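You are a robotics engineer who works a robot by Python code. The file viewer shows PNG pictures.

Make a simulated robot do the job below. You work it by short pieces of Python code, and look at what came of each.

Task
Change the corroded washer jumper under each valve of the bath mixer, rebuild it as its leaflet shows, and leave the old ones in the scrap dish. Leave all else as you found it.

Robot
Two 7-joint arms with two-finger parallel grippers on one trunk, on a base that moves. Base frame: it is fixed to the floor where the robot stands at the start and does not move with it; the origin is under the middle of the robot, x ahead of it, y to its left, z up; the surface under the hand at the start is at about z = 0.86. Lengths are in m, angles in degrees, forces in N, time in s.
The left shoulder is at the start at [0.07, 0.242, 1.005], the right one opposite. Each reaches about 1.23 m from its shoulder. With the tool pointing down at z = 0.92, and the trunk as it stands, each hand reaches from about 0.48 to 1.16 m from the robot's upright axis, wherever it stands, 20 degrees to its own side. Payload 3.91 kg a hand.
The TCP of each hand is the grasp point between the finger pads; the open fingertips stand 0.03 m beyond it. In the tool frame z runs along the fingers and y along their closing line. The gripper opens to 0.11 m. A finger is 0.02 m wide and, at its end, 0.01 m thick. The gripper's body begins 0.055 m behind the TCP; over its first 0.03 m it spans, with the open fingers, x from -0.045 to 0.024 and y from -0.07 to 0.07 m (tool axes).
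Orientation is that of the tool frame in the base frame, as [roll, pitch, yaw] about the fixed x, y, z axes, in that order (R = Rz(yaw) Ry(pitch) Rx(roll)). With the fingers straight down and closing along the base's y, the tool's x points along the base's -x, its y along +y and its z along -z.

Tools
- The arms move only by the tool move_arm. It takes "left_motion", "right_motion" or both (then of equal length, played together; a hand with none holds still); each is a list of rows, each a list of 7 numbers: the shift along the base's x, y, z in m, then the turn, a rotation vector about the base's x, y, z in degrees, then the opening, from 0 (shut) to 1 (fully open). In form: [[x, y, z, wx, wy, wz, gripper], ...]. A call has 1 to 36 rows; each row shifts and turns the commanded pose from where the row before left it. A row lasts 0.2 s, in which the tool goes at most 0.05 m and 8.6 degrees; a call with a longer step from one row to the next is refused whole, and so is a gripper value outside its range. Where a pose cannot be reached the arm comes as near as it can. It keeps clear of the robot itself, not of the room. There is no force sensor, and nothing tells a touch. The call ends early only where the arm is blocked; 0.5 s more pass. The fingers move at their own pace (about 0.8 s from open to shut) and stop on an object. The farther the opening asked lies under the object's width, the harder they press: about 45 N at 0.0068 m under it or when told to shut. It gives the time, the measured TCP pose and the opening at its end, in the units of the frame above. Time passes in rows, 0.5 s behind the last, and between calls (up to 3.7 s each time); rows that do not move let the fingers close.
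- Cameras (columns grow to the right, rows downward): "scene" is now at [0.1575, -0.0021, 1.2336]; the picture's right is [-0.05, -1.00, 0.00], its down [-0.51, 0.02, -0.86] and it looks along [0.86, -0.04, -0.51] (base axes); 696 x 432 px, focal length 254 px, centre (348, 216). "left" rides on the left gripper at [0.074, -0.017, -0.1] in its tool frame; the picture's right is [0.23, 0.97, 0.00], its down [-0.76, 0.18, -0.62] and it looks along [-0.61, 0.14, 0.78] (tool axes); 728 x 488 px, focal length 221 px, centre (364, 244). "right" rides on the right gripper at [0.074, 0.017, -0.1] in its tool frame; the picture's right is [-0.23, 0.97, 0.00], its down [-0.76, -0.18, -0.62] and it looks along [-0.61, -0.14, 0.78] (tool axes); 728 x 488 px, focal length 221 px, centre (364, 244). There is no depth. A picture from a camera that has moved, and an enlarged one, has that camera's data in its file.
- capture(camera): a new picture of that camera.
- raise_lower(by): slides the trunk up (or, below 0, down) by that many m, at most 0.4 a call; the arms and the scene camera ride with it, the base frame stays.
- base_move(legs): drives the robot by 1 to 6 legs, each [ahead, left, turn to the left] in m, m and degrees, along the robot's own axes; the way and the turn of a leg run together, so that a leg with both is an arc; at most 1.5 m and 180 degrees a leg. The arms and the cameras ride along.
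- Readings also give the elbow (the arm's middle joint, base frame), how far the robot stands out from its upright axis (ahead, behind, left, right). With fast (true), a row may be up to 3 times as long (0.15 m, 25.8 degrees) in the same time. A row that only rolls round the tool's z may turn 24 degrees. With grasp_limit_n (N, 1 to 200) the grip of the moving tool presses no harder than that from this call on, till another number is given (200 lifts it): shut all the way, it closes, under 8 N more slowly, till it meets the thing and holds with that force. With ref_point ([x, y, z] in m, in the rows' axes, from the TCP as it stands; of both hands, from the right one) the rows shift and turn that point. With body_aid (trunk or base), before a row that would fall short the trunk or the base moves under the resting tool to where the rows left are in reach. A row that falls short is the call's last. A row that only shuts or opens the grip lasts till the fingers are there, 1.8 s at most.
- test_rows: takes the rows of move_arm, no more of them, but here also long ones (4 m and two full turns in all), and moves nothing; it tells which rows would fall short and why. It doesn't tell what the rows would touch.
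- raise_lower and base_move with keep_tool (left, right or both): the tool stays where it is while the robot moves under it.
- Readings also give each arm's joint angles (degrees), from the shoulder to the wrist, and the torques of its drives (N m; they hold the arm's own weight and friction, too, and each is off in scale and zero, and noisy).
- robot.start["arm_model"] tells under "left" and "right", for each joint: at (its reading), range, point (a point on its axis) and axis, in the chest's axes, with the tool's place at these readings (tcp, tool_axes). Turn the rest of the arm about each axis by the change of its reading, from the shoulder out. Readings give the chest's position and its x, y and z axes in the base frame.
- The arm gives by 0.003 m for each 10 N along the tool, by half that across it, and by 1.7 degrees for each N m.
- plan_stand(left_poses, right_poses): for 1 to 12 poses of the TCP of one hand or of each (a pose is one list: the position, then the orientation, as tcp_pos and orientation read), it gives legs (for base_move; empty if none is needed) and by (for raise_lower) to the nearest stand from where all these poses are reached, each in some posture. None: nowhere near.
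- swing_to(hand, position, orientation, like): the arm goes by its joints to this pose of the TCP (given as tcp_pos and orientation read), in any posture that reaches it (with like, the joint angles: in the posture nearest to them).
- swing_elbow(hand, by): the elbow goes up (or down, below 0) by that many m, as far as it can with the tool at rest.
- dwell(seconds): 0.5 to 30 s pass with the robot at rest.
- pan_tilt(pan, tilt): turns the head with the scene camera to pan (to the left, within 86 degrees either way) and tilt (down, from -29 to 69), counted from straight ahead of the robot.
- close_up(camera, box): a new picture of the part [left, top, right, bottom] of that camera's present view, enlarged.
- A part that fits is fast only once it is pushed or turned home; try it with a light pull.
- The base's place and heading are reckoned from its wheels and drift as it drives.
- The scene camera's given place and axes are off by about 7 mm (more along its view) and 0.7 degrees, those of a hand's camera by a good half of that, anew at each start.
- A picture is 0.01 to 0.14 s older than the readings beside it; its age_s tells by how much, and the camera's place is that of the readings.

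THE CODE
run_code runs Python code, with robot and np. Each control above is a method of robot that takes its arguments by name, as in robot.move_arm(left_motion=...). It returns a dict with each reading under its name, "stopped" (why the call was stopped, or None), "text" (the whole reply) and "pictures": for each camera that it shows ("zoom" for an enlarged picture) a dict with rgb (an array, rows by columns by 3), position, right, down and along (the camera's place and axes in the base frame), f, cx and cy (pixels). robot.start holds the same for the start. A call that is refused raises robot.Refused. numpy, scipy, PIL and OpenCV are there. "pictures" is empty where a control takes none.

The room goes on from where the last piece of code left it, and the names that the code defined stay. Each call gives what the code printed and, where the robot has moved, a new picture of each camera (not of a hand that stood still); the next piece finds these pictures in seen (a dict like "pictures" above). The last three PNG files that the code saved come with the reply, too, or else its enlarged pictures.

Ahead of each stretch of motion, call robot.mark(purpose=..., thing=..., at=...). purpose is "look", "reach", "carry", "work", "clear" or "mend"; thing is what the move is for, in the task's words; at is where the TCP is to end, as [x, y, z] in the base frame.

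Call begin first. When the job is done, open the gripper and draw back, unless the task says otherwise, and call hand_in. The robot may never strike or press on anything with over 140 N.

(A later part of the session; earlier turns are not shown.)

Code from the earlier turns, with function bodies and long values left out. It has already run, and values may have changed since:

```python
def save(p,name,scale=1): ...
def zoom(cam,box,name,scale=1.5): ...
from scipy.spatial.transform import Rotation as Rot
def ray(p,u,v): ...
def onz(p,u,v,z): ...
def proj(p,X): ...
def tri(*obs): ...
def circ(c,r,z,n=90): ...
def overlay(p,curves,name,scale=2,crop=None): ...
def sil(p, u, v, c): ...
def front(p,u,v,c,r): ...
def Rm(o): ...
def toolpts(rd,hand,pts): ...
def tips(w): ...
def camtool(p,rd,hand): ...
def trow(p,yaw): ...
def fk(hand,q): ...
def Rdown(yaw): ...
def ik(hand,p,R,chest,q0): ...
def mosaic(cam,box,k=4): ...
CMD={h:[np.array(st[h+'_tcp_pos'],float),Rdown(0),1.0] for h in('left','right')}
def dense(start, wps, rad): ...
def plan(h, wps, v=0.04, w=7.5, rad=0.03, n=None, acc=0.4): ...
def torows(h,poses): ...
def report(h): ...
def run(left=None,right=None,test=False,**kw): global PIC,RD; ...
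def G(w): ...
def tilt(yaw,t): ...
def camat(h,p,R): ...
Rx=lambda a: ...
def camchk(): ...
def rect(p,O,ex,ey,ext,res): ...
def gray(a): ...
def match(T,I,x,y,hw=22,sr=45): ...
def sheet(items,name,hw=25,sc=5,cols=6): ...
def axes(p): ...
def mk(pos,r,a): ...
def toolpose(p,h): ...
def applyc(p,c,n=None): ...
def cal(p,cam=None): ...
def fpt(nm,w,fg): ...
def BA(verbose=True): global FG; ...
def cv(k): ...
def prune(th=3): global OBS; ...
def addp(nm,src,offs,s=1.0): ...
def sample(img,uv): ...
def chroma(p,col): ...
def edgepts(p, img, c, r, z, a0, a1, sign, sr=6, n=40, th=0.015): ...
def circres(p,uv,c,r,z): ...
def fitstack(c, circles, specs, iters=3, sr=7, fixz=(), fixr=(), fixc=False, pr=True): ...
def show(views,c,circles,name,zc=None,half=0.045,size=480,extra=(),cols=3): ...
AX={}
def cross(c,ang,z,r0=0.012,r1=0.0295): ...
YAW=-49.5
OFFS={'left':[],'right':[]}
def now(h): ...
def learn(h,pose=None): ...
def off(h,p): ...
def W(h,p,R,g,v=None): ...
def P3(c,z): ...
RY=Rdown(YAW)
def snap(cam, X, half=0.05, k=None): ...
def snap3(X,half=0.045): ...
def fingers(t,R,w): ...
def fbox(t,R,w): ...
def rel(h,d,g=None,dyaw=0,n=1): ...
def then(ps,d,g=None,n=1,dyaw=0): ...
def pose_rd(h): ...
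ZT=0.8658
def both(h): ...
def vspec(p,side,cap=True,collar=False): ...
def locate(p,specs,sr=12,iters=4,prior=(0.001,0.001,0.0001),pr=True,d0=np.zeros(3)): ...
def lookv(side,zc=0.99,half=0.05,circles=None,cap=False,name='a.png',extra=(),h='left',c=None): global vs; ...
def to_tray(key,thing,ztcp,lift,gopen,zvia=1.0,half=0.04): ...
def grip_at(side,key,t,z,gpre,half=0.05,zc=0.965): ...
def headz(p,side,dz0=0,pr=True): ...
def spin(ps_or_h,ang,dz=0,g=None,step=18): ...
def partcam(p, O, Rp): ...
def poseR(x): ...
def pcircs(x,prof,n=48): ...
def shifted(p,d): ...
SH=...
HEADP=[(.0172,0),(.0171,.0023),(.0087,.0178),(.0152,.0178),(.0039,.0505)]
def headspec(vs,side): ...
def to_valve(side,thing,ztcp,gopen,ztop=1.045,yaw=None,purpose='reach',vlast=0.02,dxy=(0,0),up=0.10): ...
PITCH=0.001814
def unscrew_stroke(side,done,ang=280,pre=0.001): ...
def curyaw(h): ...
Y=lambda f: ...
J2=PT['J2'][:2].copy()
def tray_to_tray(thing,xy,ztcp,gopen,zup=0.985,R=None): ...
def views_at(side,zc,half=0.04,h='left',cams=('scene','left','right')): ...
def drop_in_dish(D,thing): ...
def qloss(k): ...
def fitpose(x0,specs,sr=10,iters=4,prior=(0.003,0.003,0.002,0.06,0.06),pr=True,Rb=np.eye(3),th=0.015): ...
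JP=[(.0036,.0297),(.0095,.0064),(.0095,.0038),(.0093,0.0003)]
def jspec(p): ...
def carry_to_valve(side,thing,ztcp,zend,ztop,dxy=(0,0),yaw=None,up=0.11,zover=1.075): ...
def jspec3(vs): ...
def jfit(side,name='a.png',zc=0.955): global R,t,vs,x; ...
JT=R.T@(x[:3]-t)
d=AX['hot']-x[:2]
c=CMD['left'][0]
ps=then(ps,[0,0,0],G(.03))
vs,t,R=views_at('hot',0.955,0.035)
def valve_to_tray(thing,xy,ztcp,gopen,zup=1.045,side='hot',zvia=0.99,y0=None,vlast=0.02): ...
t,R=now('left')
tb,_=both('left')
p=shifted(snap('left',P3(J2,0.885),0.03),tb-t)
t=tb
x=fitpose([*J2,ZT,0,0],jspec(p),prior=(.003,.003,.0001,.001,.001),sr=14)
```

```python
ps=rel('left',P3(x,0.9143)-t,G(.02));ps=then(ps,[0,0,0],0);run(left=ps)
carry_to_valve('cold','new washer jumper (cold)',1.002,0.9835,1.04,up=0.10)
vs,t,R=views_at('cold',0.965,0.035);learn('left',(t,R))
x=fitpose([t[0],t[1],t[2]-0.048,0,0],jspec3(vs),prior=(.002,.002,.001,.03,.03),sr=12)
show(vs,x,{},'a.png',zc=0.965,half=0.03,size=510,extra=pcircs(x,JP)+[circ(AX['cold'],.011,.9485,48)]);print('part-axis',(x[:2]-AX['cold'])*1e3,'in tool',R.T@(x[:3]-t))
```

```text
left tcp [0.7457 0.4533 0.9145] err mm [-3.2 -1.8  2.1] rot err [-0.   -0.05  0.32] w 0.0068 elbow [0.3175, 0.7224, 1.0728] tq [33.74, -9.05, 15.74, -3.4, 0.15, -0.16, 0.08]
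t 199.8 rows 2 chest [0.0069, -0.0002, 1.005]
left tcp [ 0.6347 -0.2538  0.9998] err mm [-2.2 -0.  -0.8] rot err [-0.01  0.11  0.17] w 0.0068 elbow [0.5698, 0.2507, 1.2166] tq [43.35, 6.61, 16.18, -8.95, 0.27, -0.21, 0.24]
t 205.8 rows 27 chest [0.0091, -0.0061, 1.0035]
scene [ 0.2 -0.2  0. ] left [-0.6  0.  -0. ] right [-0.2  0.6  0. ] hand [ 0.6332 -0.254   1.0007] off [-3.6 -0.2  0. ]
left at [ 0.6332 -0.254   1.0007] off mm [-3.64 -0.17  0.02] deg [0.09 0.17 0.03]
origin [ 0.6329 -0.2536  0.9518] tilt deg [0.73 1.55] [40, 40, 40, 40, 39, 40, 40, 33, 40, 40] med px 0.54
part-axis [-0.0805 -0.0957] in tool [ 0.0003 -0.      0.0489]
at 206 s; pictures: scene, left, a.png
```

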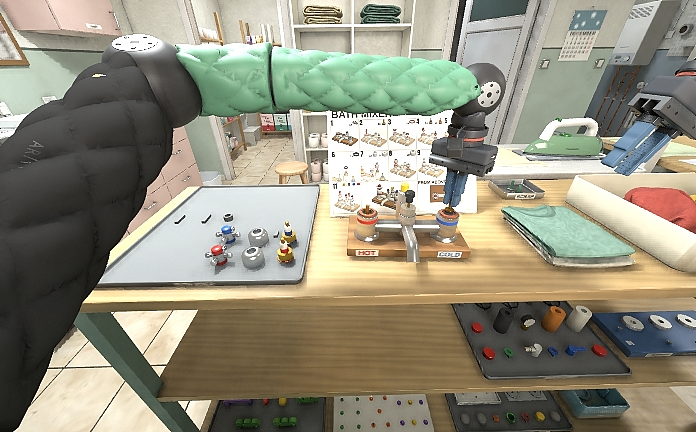

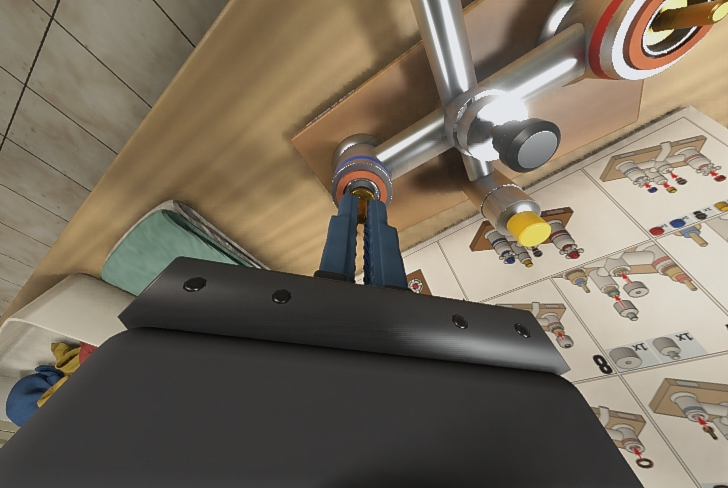

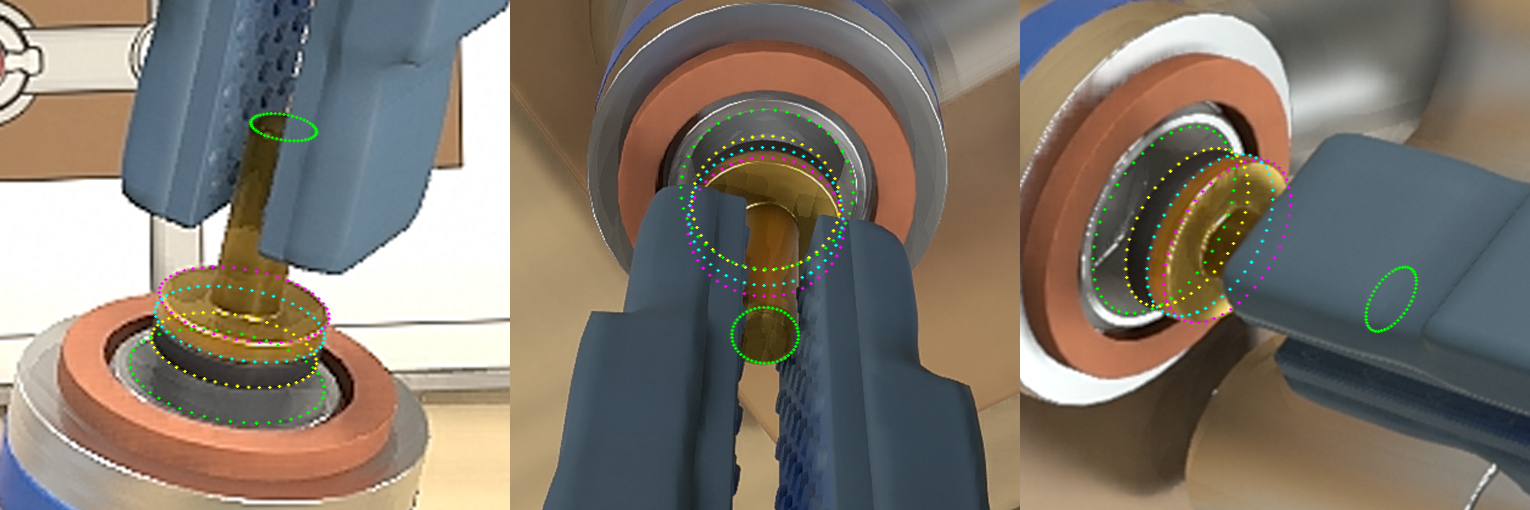

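```python
JT=R.T@(x[:3]-t)
robot.mark(purpose='work',thing='new washer jumper (cold)',at=P3(AX['cold'],0.9845).tolist())
c=CMD['left'][0];run(left=plan('left',[(c+[0,0,0.9355-x[2]-0.0015],CMD['left'][1],0)],v=0.005))
vs,t,R=views_at('cold',0.955,0.035);print('jumper bottom by hand',t+R@JT)
show(vs,AX['cold'],dict(top=[.0036,.9654],disc=[.0095,.9421]),'a.png',zc=0.955,half=0.03,size=510)
```

```text
left tcp [ 0.6325 -0.2533  0.9836] err mm [-4.4  0.5  0.8] rot err [-0.01  0.11  0.17] w 0.0068 elbow [0.5712, 0.2493, 1.209] tq [42.23, 6.43, 14.48, -7.09, 0.25, 0.05, 0.06]
t 207.2 rows 6 chest [0.0091, -0.006, 1.0035]
scene [ 0.3 -0.3  0. ] left [-0.7  0.8 -0. ] right [-0.2  0.6  0. ] hand [ 0.6322 -0.2531  0.984 ] off [-4.7  0.7  1.1]
jumper bottom by hand [ 0.632  -0.2529  0.9351]
at 207 s; pictures: scene, left, a.png
```

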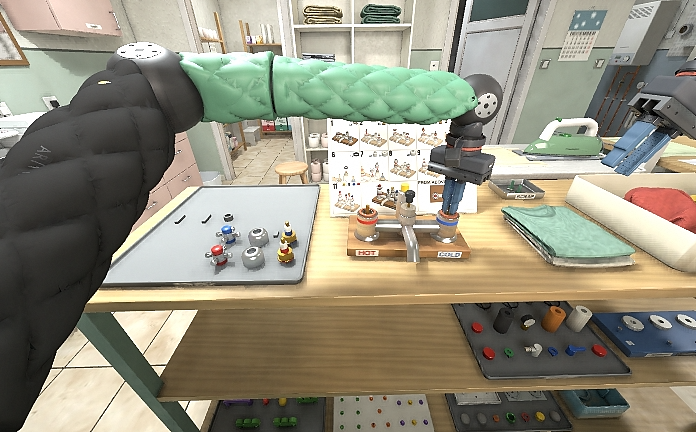

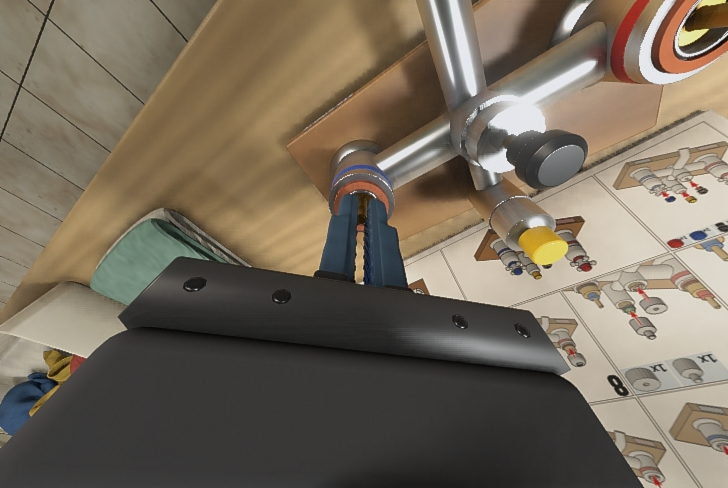

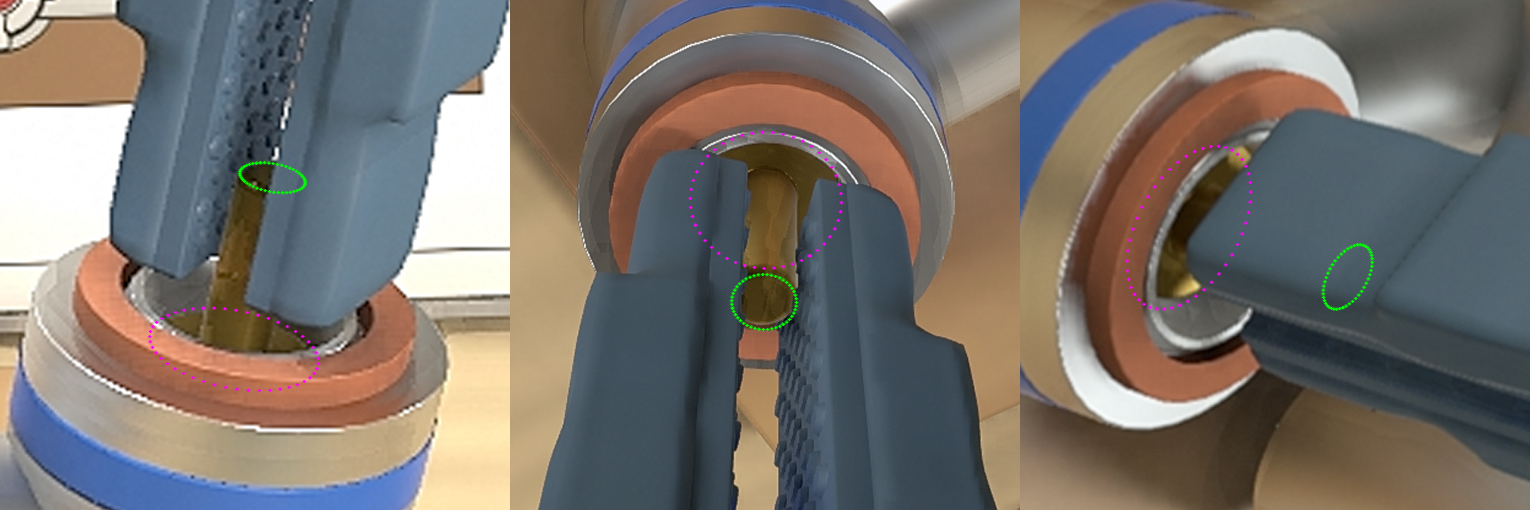

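```python
robot.mark(purpose='clear',thing='new washer jumper (cold)',at=P3(AX['cold'],0.985).tolist())
ps=rel('left',[0,0,0.0015]);ps=then(ps,[0,0,0],G(.03));run(left=ps)
vs,t,R=views_at('cold',0.955,0.035)
show(vs,AX['cold'],dict(top=[.0036,.9654],disc=[.0095,.9421]),'a.png',zc=0.955,half=0.03,size=510)
HH=np.array([0.5945,0.1096])
valve_to_tray('hot valve headwork',HH,0.908,G(.05),zup=1.045,side='cold')
def tray_fit(xy,z0,specf,prof,zc,half=0.04,name='b.png'):
    t,R=now('left');tb,_=both('left');p=shifted(snap('left',P3(xy,zc),half),tb-t);t=tb;learn('left',(t,R))
    x=fitpose([*xy,z0,0,0],specf(p),prior=(.003,.003,.0001,.001,.001),sr=14)
    show([p,snap('scene',P3(xy,zc),half)],x,{},name,zc=zc,half=half*0.9,size=600,extra=pcircs(x,prof));print(t,'in tool',R.T@(x[:3]-t));return t,R,x
t,R,x=tray_fit(HH,0.8722,lambda p:headspec([p],'hot'),HEADP,0.895)
```

```text
left tcp [ 0.6324 -0.2526  0.986 ] err mm [-4.5  1.2  1.7] rot err [-0.01  0.11  0.17] w 0.0297 elbow [0.5705, 0.2495, 1.2059] tq [43.72, 6.98, 15.38, -7.55, 0.19, -0.02, 0.09]
t 207.9 rows 2 chest [0.0091, -0.006, 1.0035]
scene [ 0.3 -0.3  0. ] left [-1.  -0.4 -0. ] right [-0.2  0.5 -0. ] hand [ 0.6323 -0.253   0.9858] off [-4.6  0.8  1.5]
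left tcp [0.5927 0.1089 0.9036] err mm [-3.3 -2.3 -2.2] rot err [ 0.05 -0.16  0.42] w 0.0495 elbow [0.4595, 0.5955, 1.1342] tq [36.95, -3.57, 15.2, -4.84, 0.33, 0.01, 0.18]
t 211.9 rows 18 chest [0.0071, -0.0026, 1.0019]
left at [0.5925 0.1089 0.9041] off mm [-3.47 -2.31 -1.72] deg [ 0.29 -0.03  0.42]
origin [0.5949 0.1089 0.8723] tilt deg [0.02 0.04] [40, 40, 40, 40] med px 0.4
[0.5925 0.1089 0.9041] in tool [-0.0017  0.0017  0.0318]
at 212 s; pictures: scene, left, a.png, b.png
```

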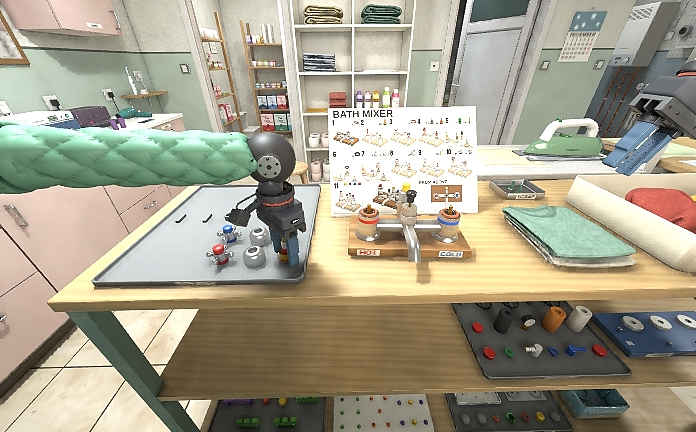

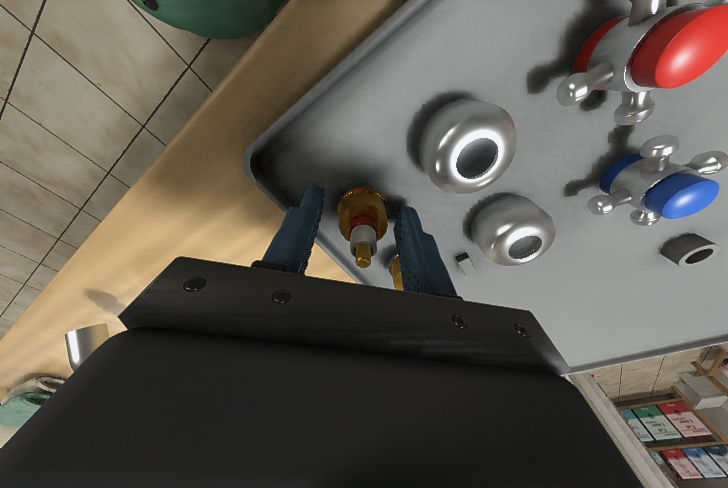

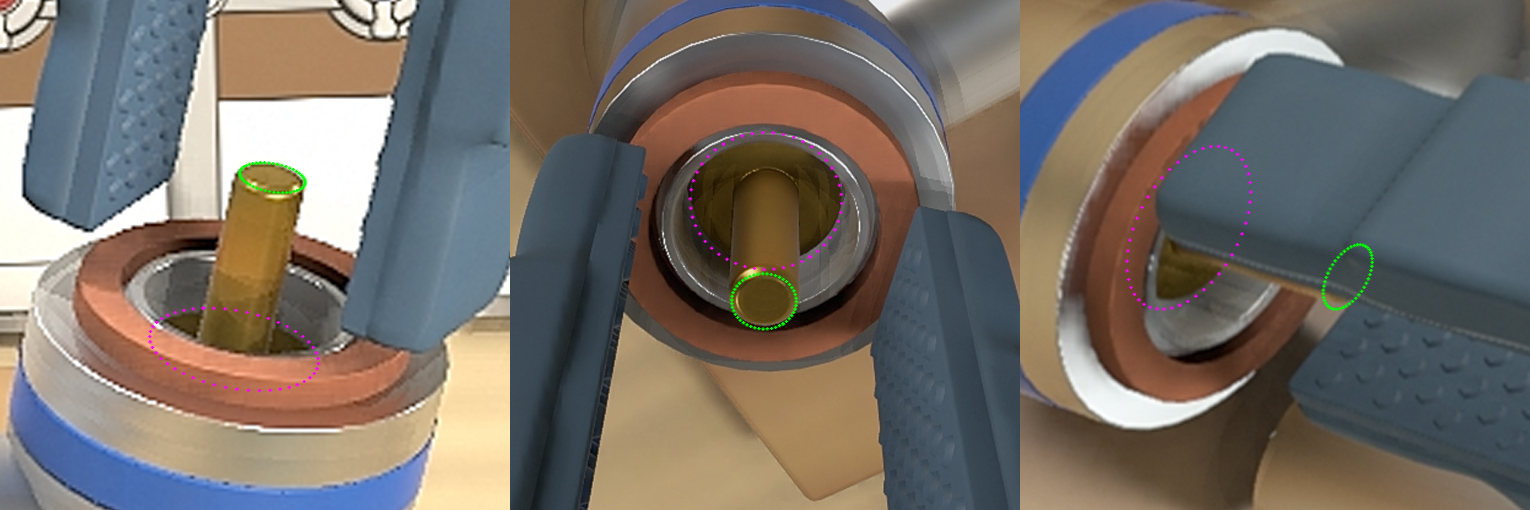

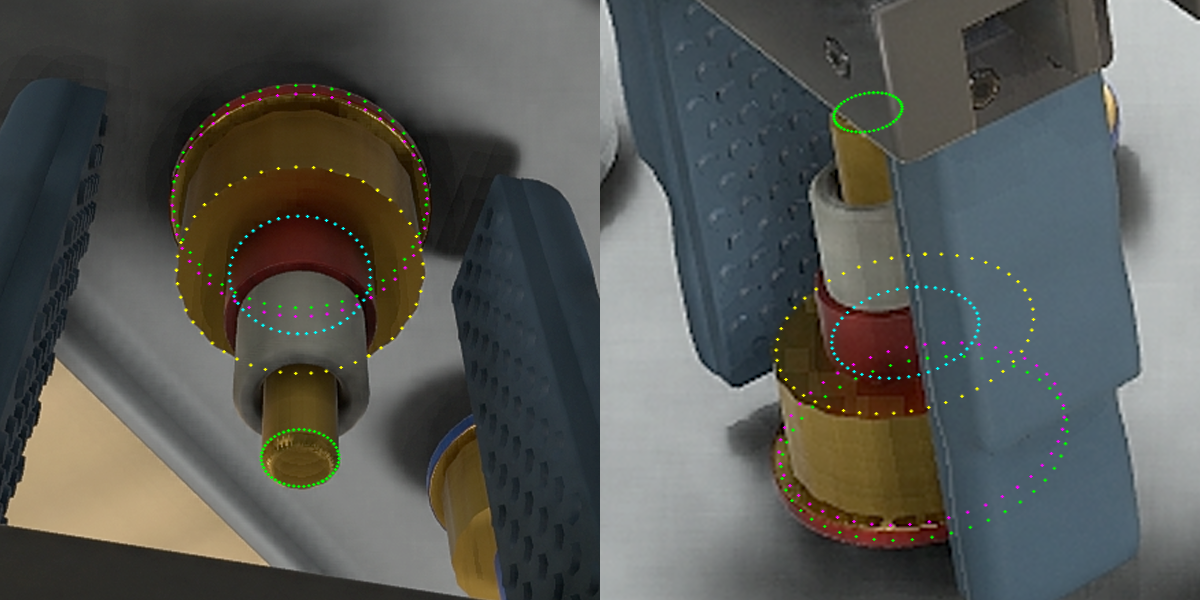

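```python
ps=rel('left',P3(x,0.9075)-t,G(.042));ps=then(ps,[0,0,0],0);run(left=ps,grasp_limit_n=200)
t,R,x=tray_fit(x[:2],0.8722,lambda p:headspec([p],'hot'),HEADP,0.895)
HT=R.T@(x[:3]-t)
OFFS['left']=OFFS['left'][:-1]
carry_to_valve('hot','hot valve headwork',1.017,0.9855,1.04,yaw=70,up=0.10)
def hfit(side,zc=0.985,half=0.05,name='a.png',upd=False,tp=0.02):
    global vs,t,R,x,HT
    vs,t,R=views_at(side,zc,half)
    x=fitpose(np.r_[t+R@HT,0,0],headspec(vs,side),prior=(.001,.001,.001,tp,tp),sr=10)
    show(vs,x,{},name,zc=zc,half=half*0.9,size=510,extra=pcircs(x,HEADP+[(.0105,-.006)])+[circ(AX[side],.011,.9485,48),circ(AX[side],.0036,.9654,24)])
    b=x[:3]+poseR(x)@[0,0,-0.0064];print('spigot-axis',np.round((b[:2]-AX[side])*1e3,2),'z',round(b[2],4),'by hand',np.round(((t+R@HT)[:2]-AX[side])*1e3,2),'in tool',R.T@(x[:3]-t),'rise',round((x[2]-0.9498)*1e3,2))
    if upd: HT=R.T@(x[:3]-t)
    return b
b=hfit('hot',upd=True)
```

```text
left tcp [0.5944 0.1112 0.9076] err mm [-4.   0.  -1.6] rot err [-0.    0.06  0.32] w 0.0297 elbow [0.4576, 0.5991, 1.1352] tq [36.54, -3.92, 14.92, -5.03, 0.36, 0.05, 0.13]
t 213.1 rows 2 chest [0.007, -0.0027, 1.0018]
left at [0.5936 0.1114 0.9076] off mm [-4.78  0.17 -1.61] deg [0.03 0.13 0.37]
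origin [0.5948 0.1099 0.8723] tilt deg [0.01 0.03] [40, 40, 31, 40] med px 0.8
[0.5936 0.1114 0.9076] in tool [-0.0018 -0.0001  0.0353]
left tcp [ 0.6493 -0.0752  1.0151] err mm [-3.8 -0.8 -0.9] rot err [0.24 0.12 0.17] w 0.0297 elbow [0.4942, 0.4013, 1.3016] tq [39.87, 0.98, 14.39, -10.59, 0.34, -0.16, 0.12]
t 218.5 rows 24 chest [0.0082, -0.0043, 1.0037]
scene [ 0.1  0.2 -0. ] left [-0.2  0.9 -0. ] right [-0.4  0.4  0. ] hand [ 0.6484 -0.0743  1.0162] off [-4.7  0.1  0.1]
origin [ 0.6488 -0.0727  0.9811] tilt deg [-0.66  0.18] [32, 28, 0, 0, 40, 40, 40, 40, 40, 40, 34] med px 0.38
spigot-axis [-0.51  1.54] z 0.9747 by hand [-0.26  1.78] in tool [-0.0016  0.0001  0.0351] rise 31.26
at 218 s; pictures: scene, left, b.png, a.png
```

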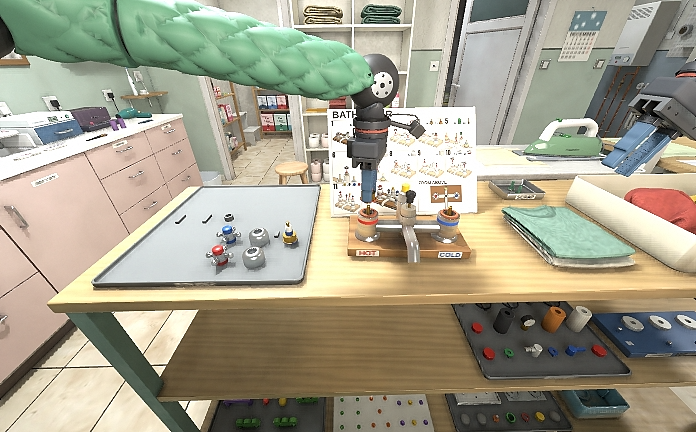

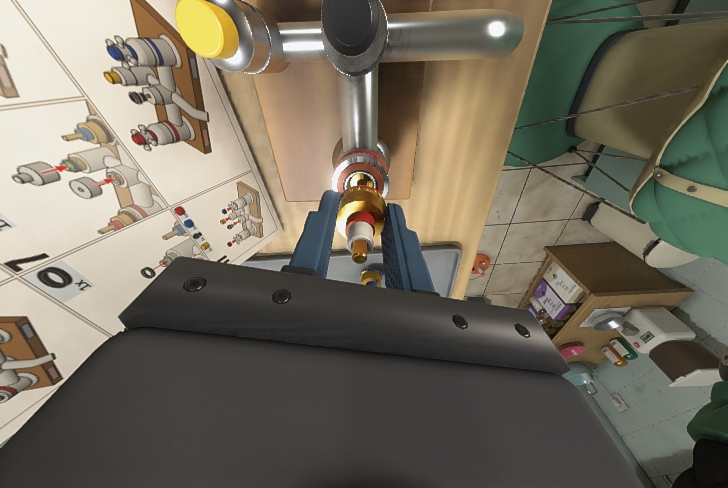

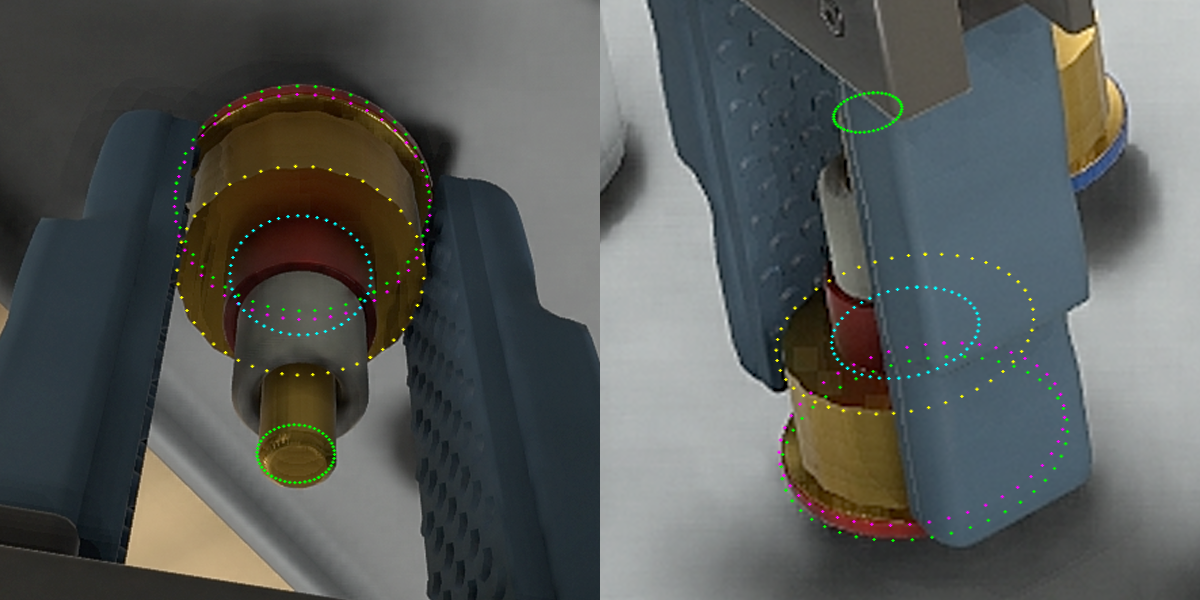

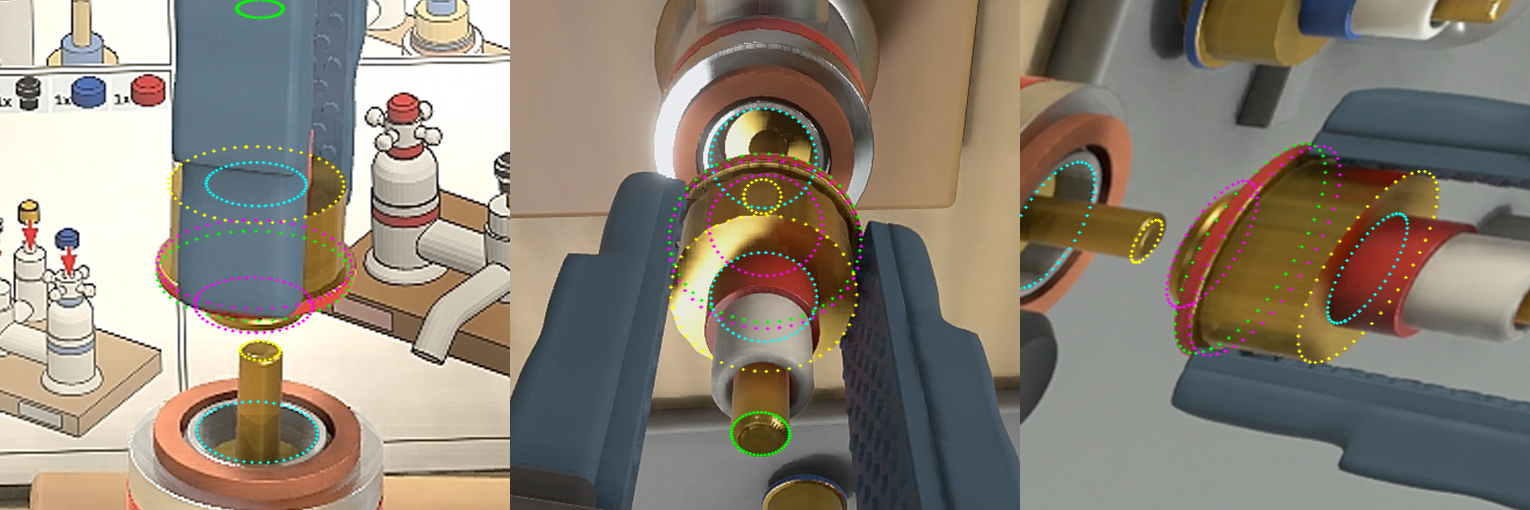

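```python
d=AX['hot']-b[:2]
ps=rel('left',[d[0],d[1],-0.003]);ps=then(ps,[0,0,-0.004]);run(left=ps)
b=hfit('hot',zc=0.98)
```

```text
left tcp [ 0.6492 -0.0765  1.0089] err mm [-4.4 -0.6 -0.1] rot err [0.24 0.12 0.07] w 0.0297 elbow [0.498, 0.3982, 1.3013] tq [40.71, 1.74, 14.64, -10.9, 0.16, -0.1, 0.02]
t 219.3 rows 2 chest [0.0083, -0.0043, 1.0037]
scene [ 0.1  0.2 -0. ] left [-0.5  1.2 -0. ] right [-0.6  0.3  0. ] hand [ 0.6485 -0.0753  1.0088] off [-5.1  0.6 -0.3]
origin [ 0.6489 -0.074   0.974 ] tilt deg [-0.55  0.15] [29, 25, 0, 0, 40, 40, 40, 40, 40, 40, 37] med px 0.38
spigot-axis [-0.45  0.3 ] z 0.9676 by hand [-0.35  0.55] in tool [-0.0014  0.0001  0.0348] rise 24.22
at 219 s; pictures: scene, left, a.png
```

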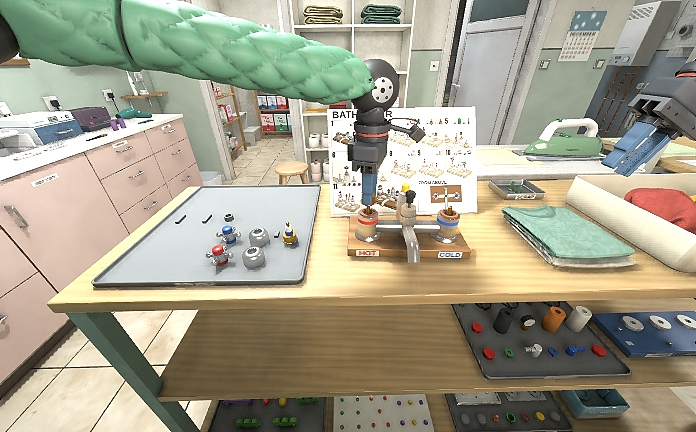

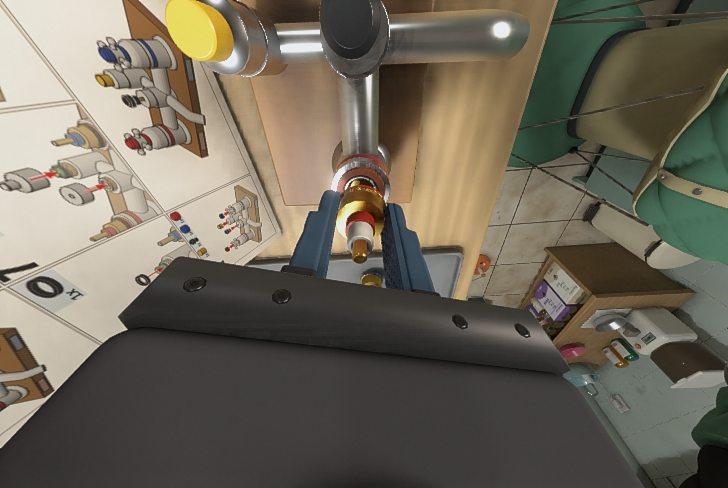

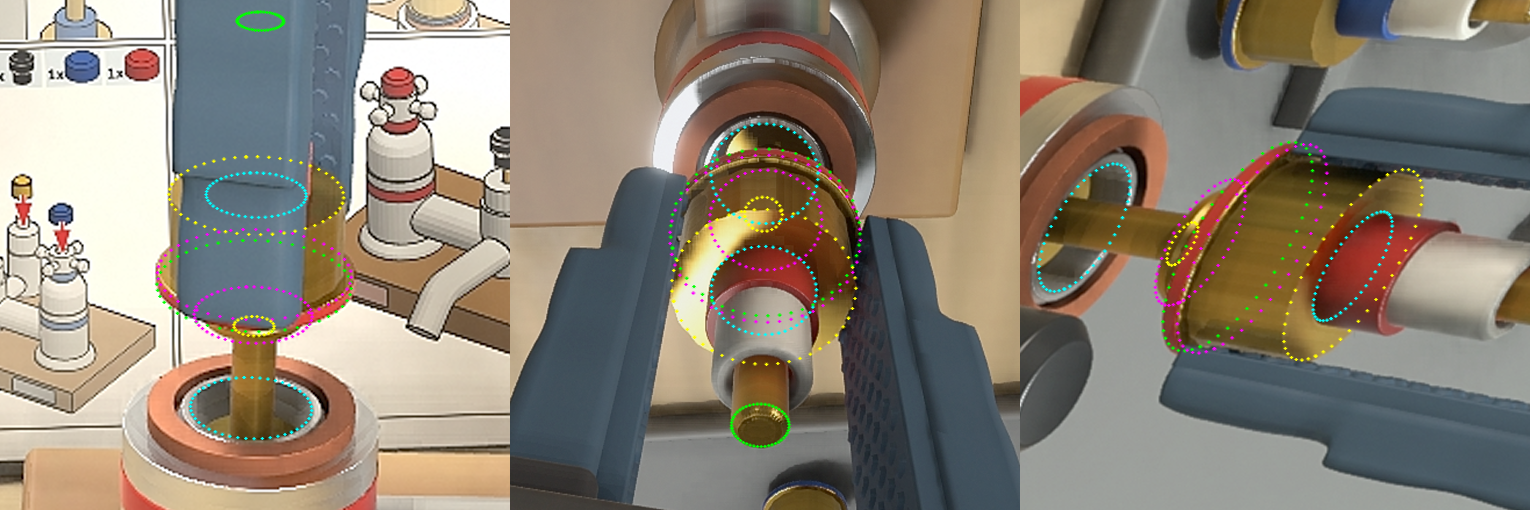

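```python
c=CMD['left'][0]
ps=rel('left',[0.0004,-0.0003,-0.002]);ps=then(ps,[0,0,-0.006],n=2);ps=then(ps,[0,0,-0.008],n=2);run(left=ps)
b=hfit('hot',zc=0.97)
```

```text
left tcp [ 0.6496 -0.0769  0.9921] err mm [-4.4 -0.7 -0.9] rot err [0.24 0.12 0.07] w 0.0297 elbow [0.5042, 0.3983, 1.2912] tq [41.91, 1.38, 14.54, -10.43, -0.01, 0.15, 0.1]
t 220.6 rows 5 chest [0.0083, -0.0043, 1.0037]
scene [ 0.1  0.1 -0. ] left [-0.4  0.1 -0. ] right [-0.6  0.4  0. ] hand [ 0.6496 -0.0762  0.9924] off [-4.4  0.  -0.7]
origin [ 0.6501 -0.0747  0.9574] tilt deg [-0.41 -0.  ] [25, 22, 0, 0, 40, 40, 40, 40, 40, 40, 33] med px 0.41
spigot-axis [ 0.79 -0.41] z 0.951 by hand [ 0.8  -0.34] in tool [-0.0016  0.0001  0.0349] rise 7.64
at 221 s; pictures: scene, left, a.png
```

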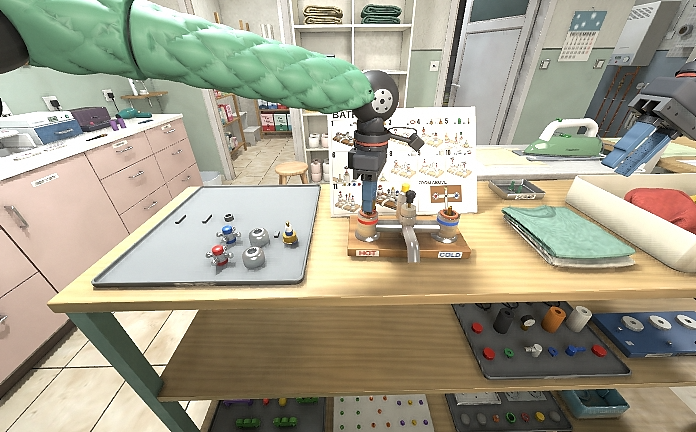

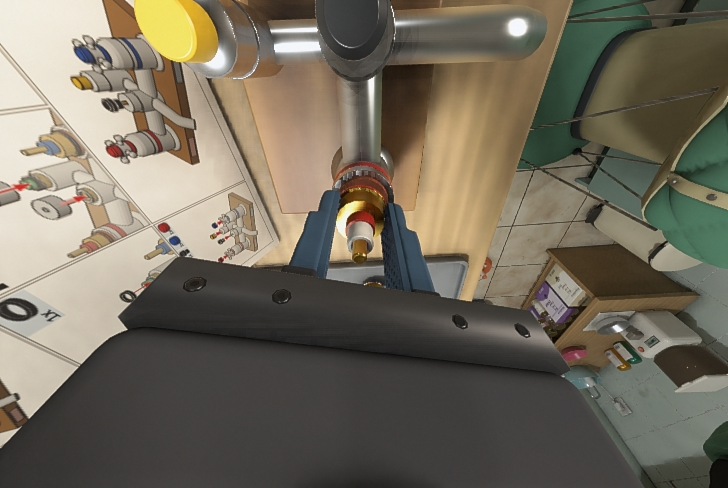

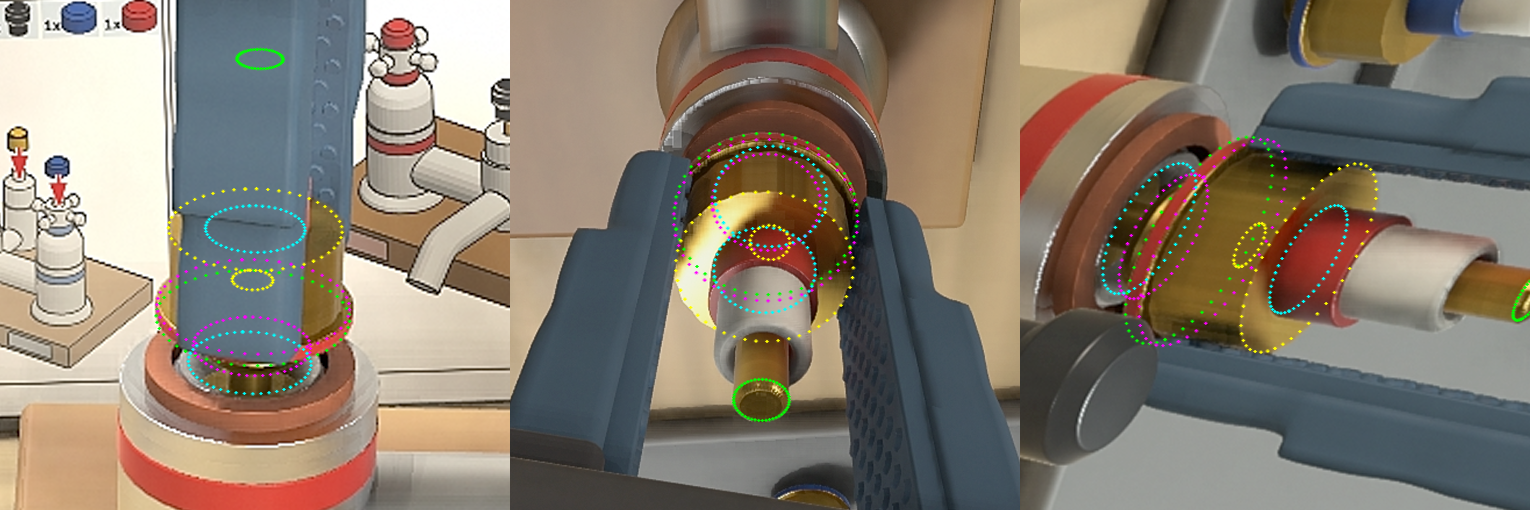

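```python
robot.mark(purpose='work',thing='hot valve headwork',at=P3(AX['hot'],0.9853).tolist())
ps=rel('left',[-0.0006,0.0003,-0.001]);ps=then(ps,[0,0,-0.0032],n=2);run(left=ps)
b=hfit('hot',zc=0.97)
```

```text
left tcp [ 0.6498 -0.0758  0.9884] err mm [-3.6  0.1 -0.4] rot err [0.24 0.12 0.07] w 0.0297 elbow [0.5062, 0.3986, 1.2914] tq [38.78, 0.94, 13.28, -9.14, 0.18, -0.17, 0.05]
t 221.4 rows 3 chest [0.0081, -0.0044, 1.0038]
scene [ 0.4  0.1 -0. ] left [-0.1  0.6 -0. ] right [-0.2  0.2  0. ] hand [ 0.6487 -0.0756  0.9897] off [-4.7  0.3  0.9]
origin [ 0.6491 -0.0742  0.9552] tilt deg [-0.02  0.11] [23, 19, 0, 0, 40, 40, 40, 40, 40, 40, 36] med px 0.41
spigot-axis [-0.2   0.13] z 0.9488 by hand [-0.13  0.31] in tool [-0.0014  0.0001  0.0345] rise 5.43
at 221 s; pictures: scene, a.png
```

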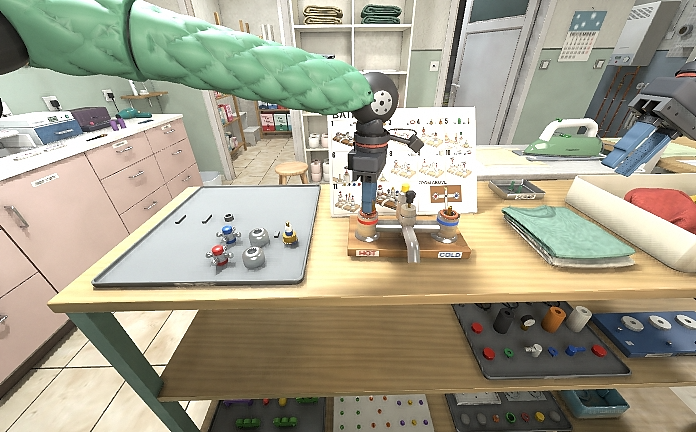

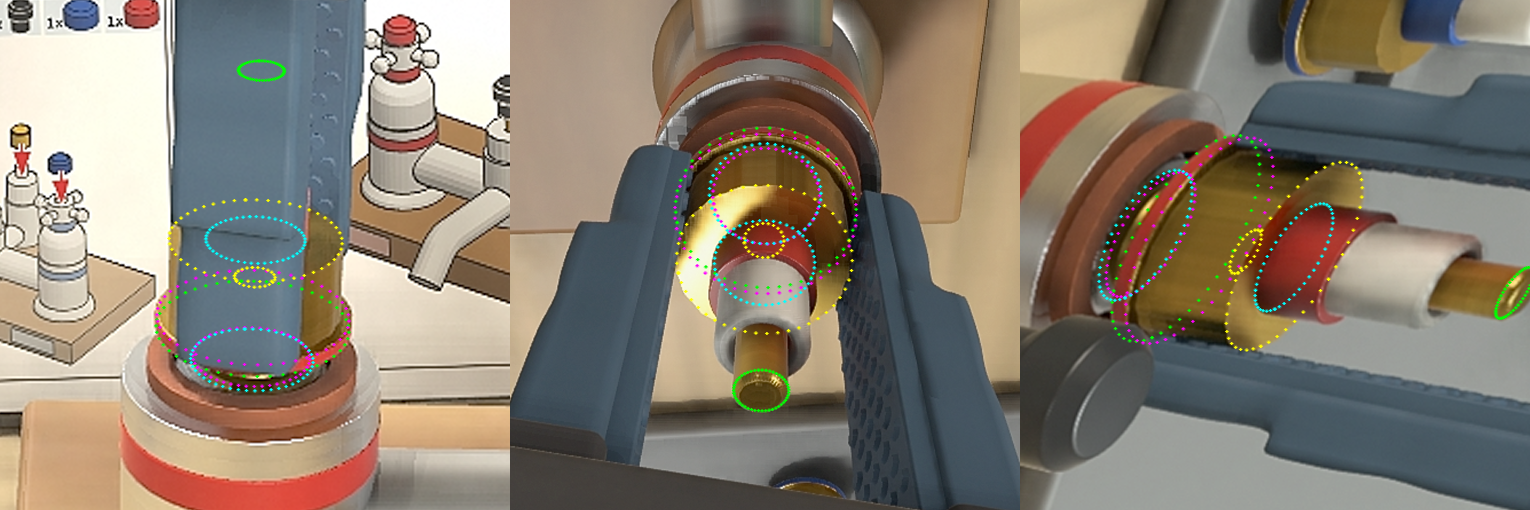

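```python
def spin_about(start,ang,offs,dz=0,step=15):
    p,R,g=start;n=int(np.ceil(abs(ang)/step))+1;w=np.ones(n);w[0]=w[-1]=0.5;w=np.cumsum(w)/w.sum();o=np.array([offs[0],offs[1],0]);c=p+R@o;out=[]
    for a in w:
        Q=Rot.from_euler('z',ang*a,degrees=True).as_matrix()@R;out.append((c-Q@o+[0,0,dz*a],Q,g))
    return out
ps=spin_about(CMD['left'],-275,[-0.0015,0],dz=-0.003);run(left=ps,test=True);run(left=ps)
b=hfit('hot',zc=0.97);print(headz(vs[0],'hot',0.0045))
```

```text
20 rows every row is in reach
left tcp [ 0.6517 -0.076   0.9881] err mm [-3.6 -0.8  2.3] rot err [-0.23  0.2   0.37] w 0.0297 elbow [0.5741, 0.4159, 1.1015] tq [39.58, -0.68, 12.65, -2.69, 0.83, -0.28, 0.18]
t 225.8 rows 20 chest [0.0076, -0.004, 1.007]
scene [ 0.5  0.1 -0. ] left [-1.2  1.5 -0. ] right [-0.2  0.3  0. ] hand [ 0.6505 -0.075   0.9884] off [-4.8  0.2  2.5]
origin [ 0.6492 -0.0743  0.954 ] tilt deg [ 0.08 -0.05] [40, 40, 40, 40, 40, 40, 40, 39, 36, 23, 0] med px 0.44
spigot-axis [-0.12  0.05] z 0.9476 by hand [-0.31 -0.09] in tool [-0.0015 -0.0001  0.0344] rise 4.18
[4.29 5.1  4.38]
at 226 s; pictures: scene, left, a.png
```

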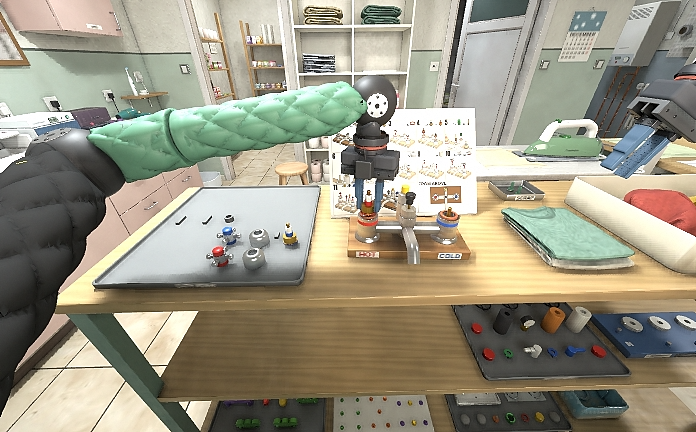

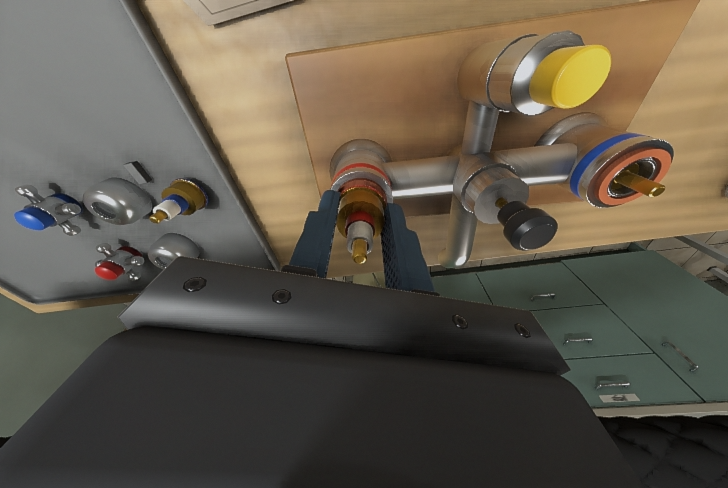

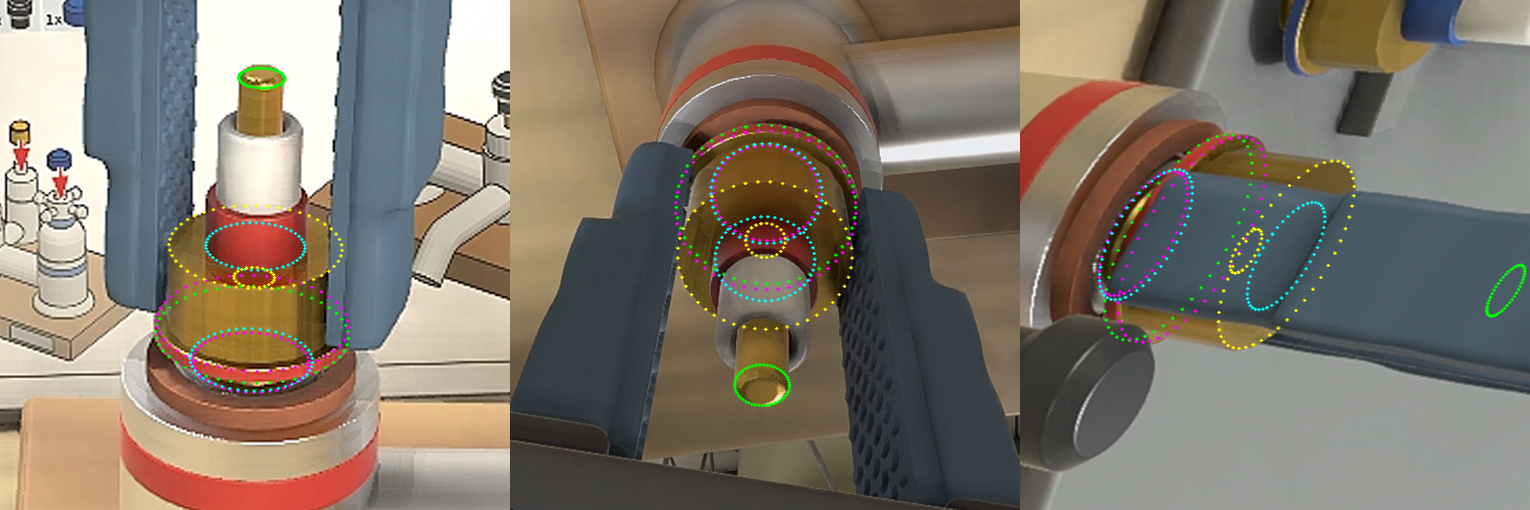

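```python
def regrip(side,rise,ang=280,lift=0.002,dxy=(0,0)):
    global vs,t,R
    ps=rel('left',[0,0,lift]);ps=then(ps,[0,0,0],G(.046))
    if np.any(dxy): ps=then(ps,[dxy[0],dxy[1],0])
    ps=spin(ps,ang,step=20);run(left=ps)
    vs,t,R=views_at(side,0.97,0.045)
    d=P3(AX[side],0.9858+rise)-t;assert np.linalg.norm(d)<0.005,d
    ps=rel('left',d,G(.042));return then(ps,[0,0,0],0)
def other(side):
    o='cold' if side=='hot' else 'hot';p=snap('scene',P3(AX[o],0.94),0.05);d,_=locate(p,vspec(p,o,False),sr=14,d0=SH[o,'scene'],pr=False,iters=5);SH[o,'scene']=d;return np.round(d*1e3,2)
rise=0.004
for i in range(2):
    ps=regrip('hot',rise,dxy=(AX['hot']-t[:2]) if i==0 else (0,0));ps=spin(ps,-280,dz=-0.0035,step=15);run(left=ps)
    rise-=PITCH*280/360;HT=np.array([0,0,0.036]);b=hfit('hot',zc=0.97,tp=0.003);print('expected',rise*1e3,headz(vs[0],'hot',rise+0.0004),other('hot'))
```

```text
left tcp [ 0.6507 -0.0764  0.9885] err mm [-3.4 -1.9  0.7] rot err [-0.16 -0.17  0.47] w 0.0458 elbow [0.5023, 0.3993, 1.2934] tq [39.74, 2.53, 13.75, -10.6, 0.11, -0.06, 0.2]
t 230.0 rows 18 chest [0.0075, -0.0052, 1.0023]
scene [ 0.4  0.1 -0. ] left [-0.6  1.1 -0. ] right [-0.3  0.2  0. ] hand [ 0.6491 -0.0751  0.9886] off [-5.  -0.6  0.8]
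left tcp [ 0.6519 -0.0745  0.9873] err mm [-2.4 -0.7  1.8] rot err [-0.13 -0.06  0.07] w 0.0297 elbow [0.5748, 0.4176, 1.1037] tq [40.69, 2.17, 12.32, -2.36, 0.82, -1.17, 0.05]
t 234.9 rows 22 chest [0.0083, -0.0038, 1.0053]
scene [ 0.2  0.  -0. ] left [-1.8  0.2 -0. ] right [-0.3  0.4  0. ] hand [ 0.6496 -0.0746  0.987 ] off [-4.7 -0.8  1.4]
origin [ 0.6491 -0.0743  0.9526] tilt deg [ 0.01 -0.05] [40, 40, 40, 40, 40, 40, 40, 38, 27, 9, 0] med px 0.46
spigot-axis [-0.16  0.04] z 0.9462 by hand [ 0.39 -0.24] in tool [-0.0006 -0.      0.0344] rise 2.79
expected 2.589111111111111 [2.9  3.7  3.03] [ 0.27 -0.37  0.  ]
left tcp [ 0.6479 -0.0744  0.9863] err mm [-6.4 -0.6 -1.2] rot err [ 0.13 -0.25  0.57] w 0.0458 elbow [0.5048, 0.4012, 1.2887] tq [40.28, 1.35, 13.98, -10.43, 0.26, 0.17, 0.01]
t 239.1 rows 17 chest [0.0075, -0.0044, 1.0023]
scene [ 0.2  0.1 -0. ] left [ 0.2  0.8 -0. ] right [0.3 1.7 0.1] hand [ 0.6483 -0.0736  0.9872] off [-6.   0.2 -0.3]
left tcp [ 0.6494 -0.0742  0.9859] err mm [-5.9  0.3  0.7] rot err [0.18 0.12 0.37] w 0.0297 elbow [0.5736, 0.4163, 1.1005] tq [39.21, -1.09, 13.0, -3.54, 0.24, 0.62, 0.18]
t 244.0 rows 22 chest [0.0071, -0.0041, 1.0025]
scene [ 0.5  0.  -0. ] left [ 0.4  0.6 -0. ] right [0.4 1.6 0.1] hand [ 0.6495 -0.0748  0.9863] off [-5.7 -0.2  1. ]
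origin [ 0.6492 -0.0743  0.9511] tilt deg [ 0.07 -0.05] [40, 40, 40, 40, 40, 40, 40, 40, 40, 33, 0] med px 0.47
spigot-axis [-0.1   0.02] z 0.9447 by hand [ 0.27 -0.18] in tool [-0.0004 -0.      0.0351] rise 1.32
expected 1.178222222222222 [1.54 2.34 1.65] [ 0.32 -0.37  0.  ]
at 244 s; pictures: scene, a.png
```

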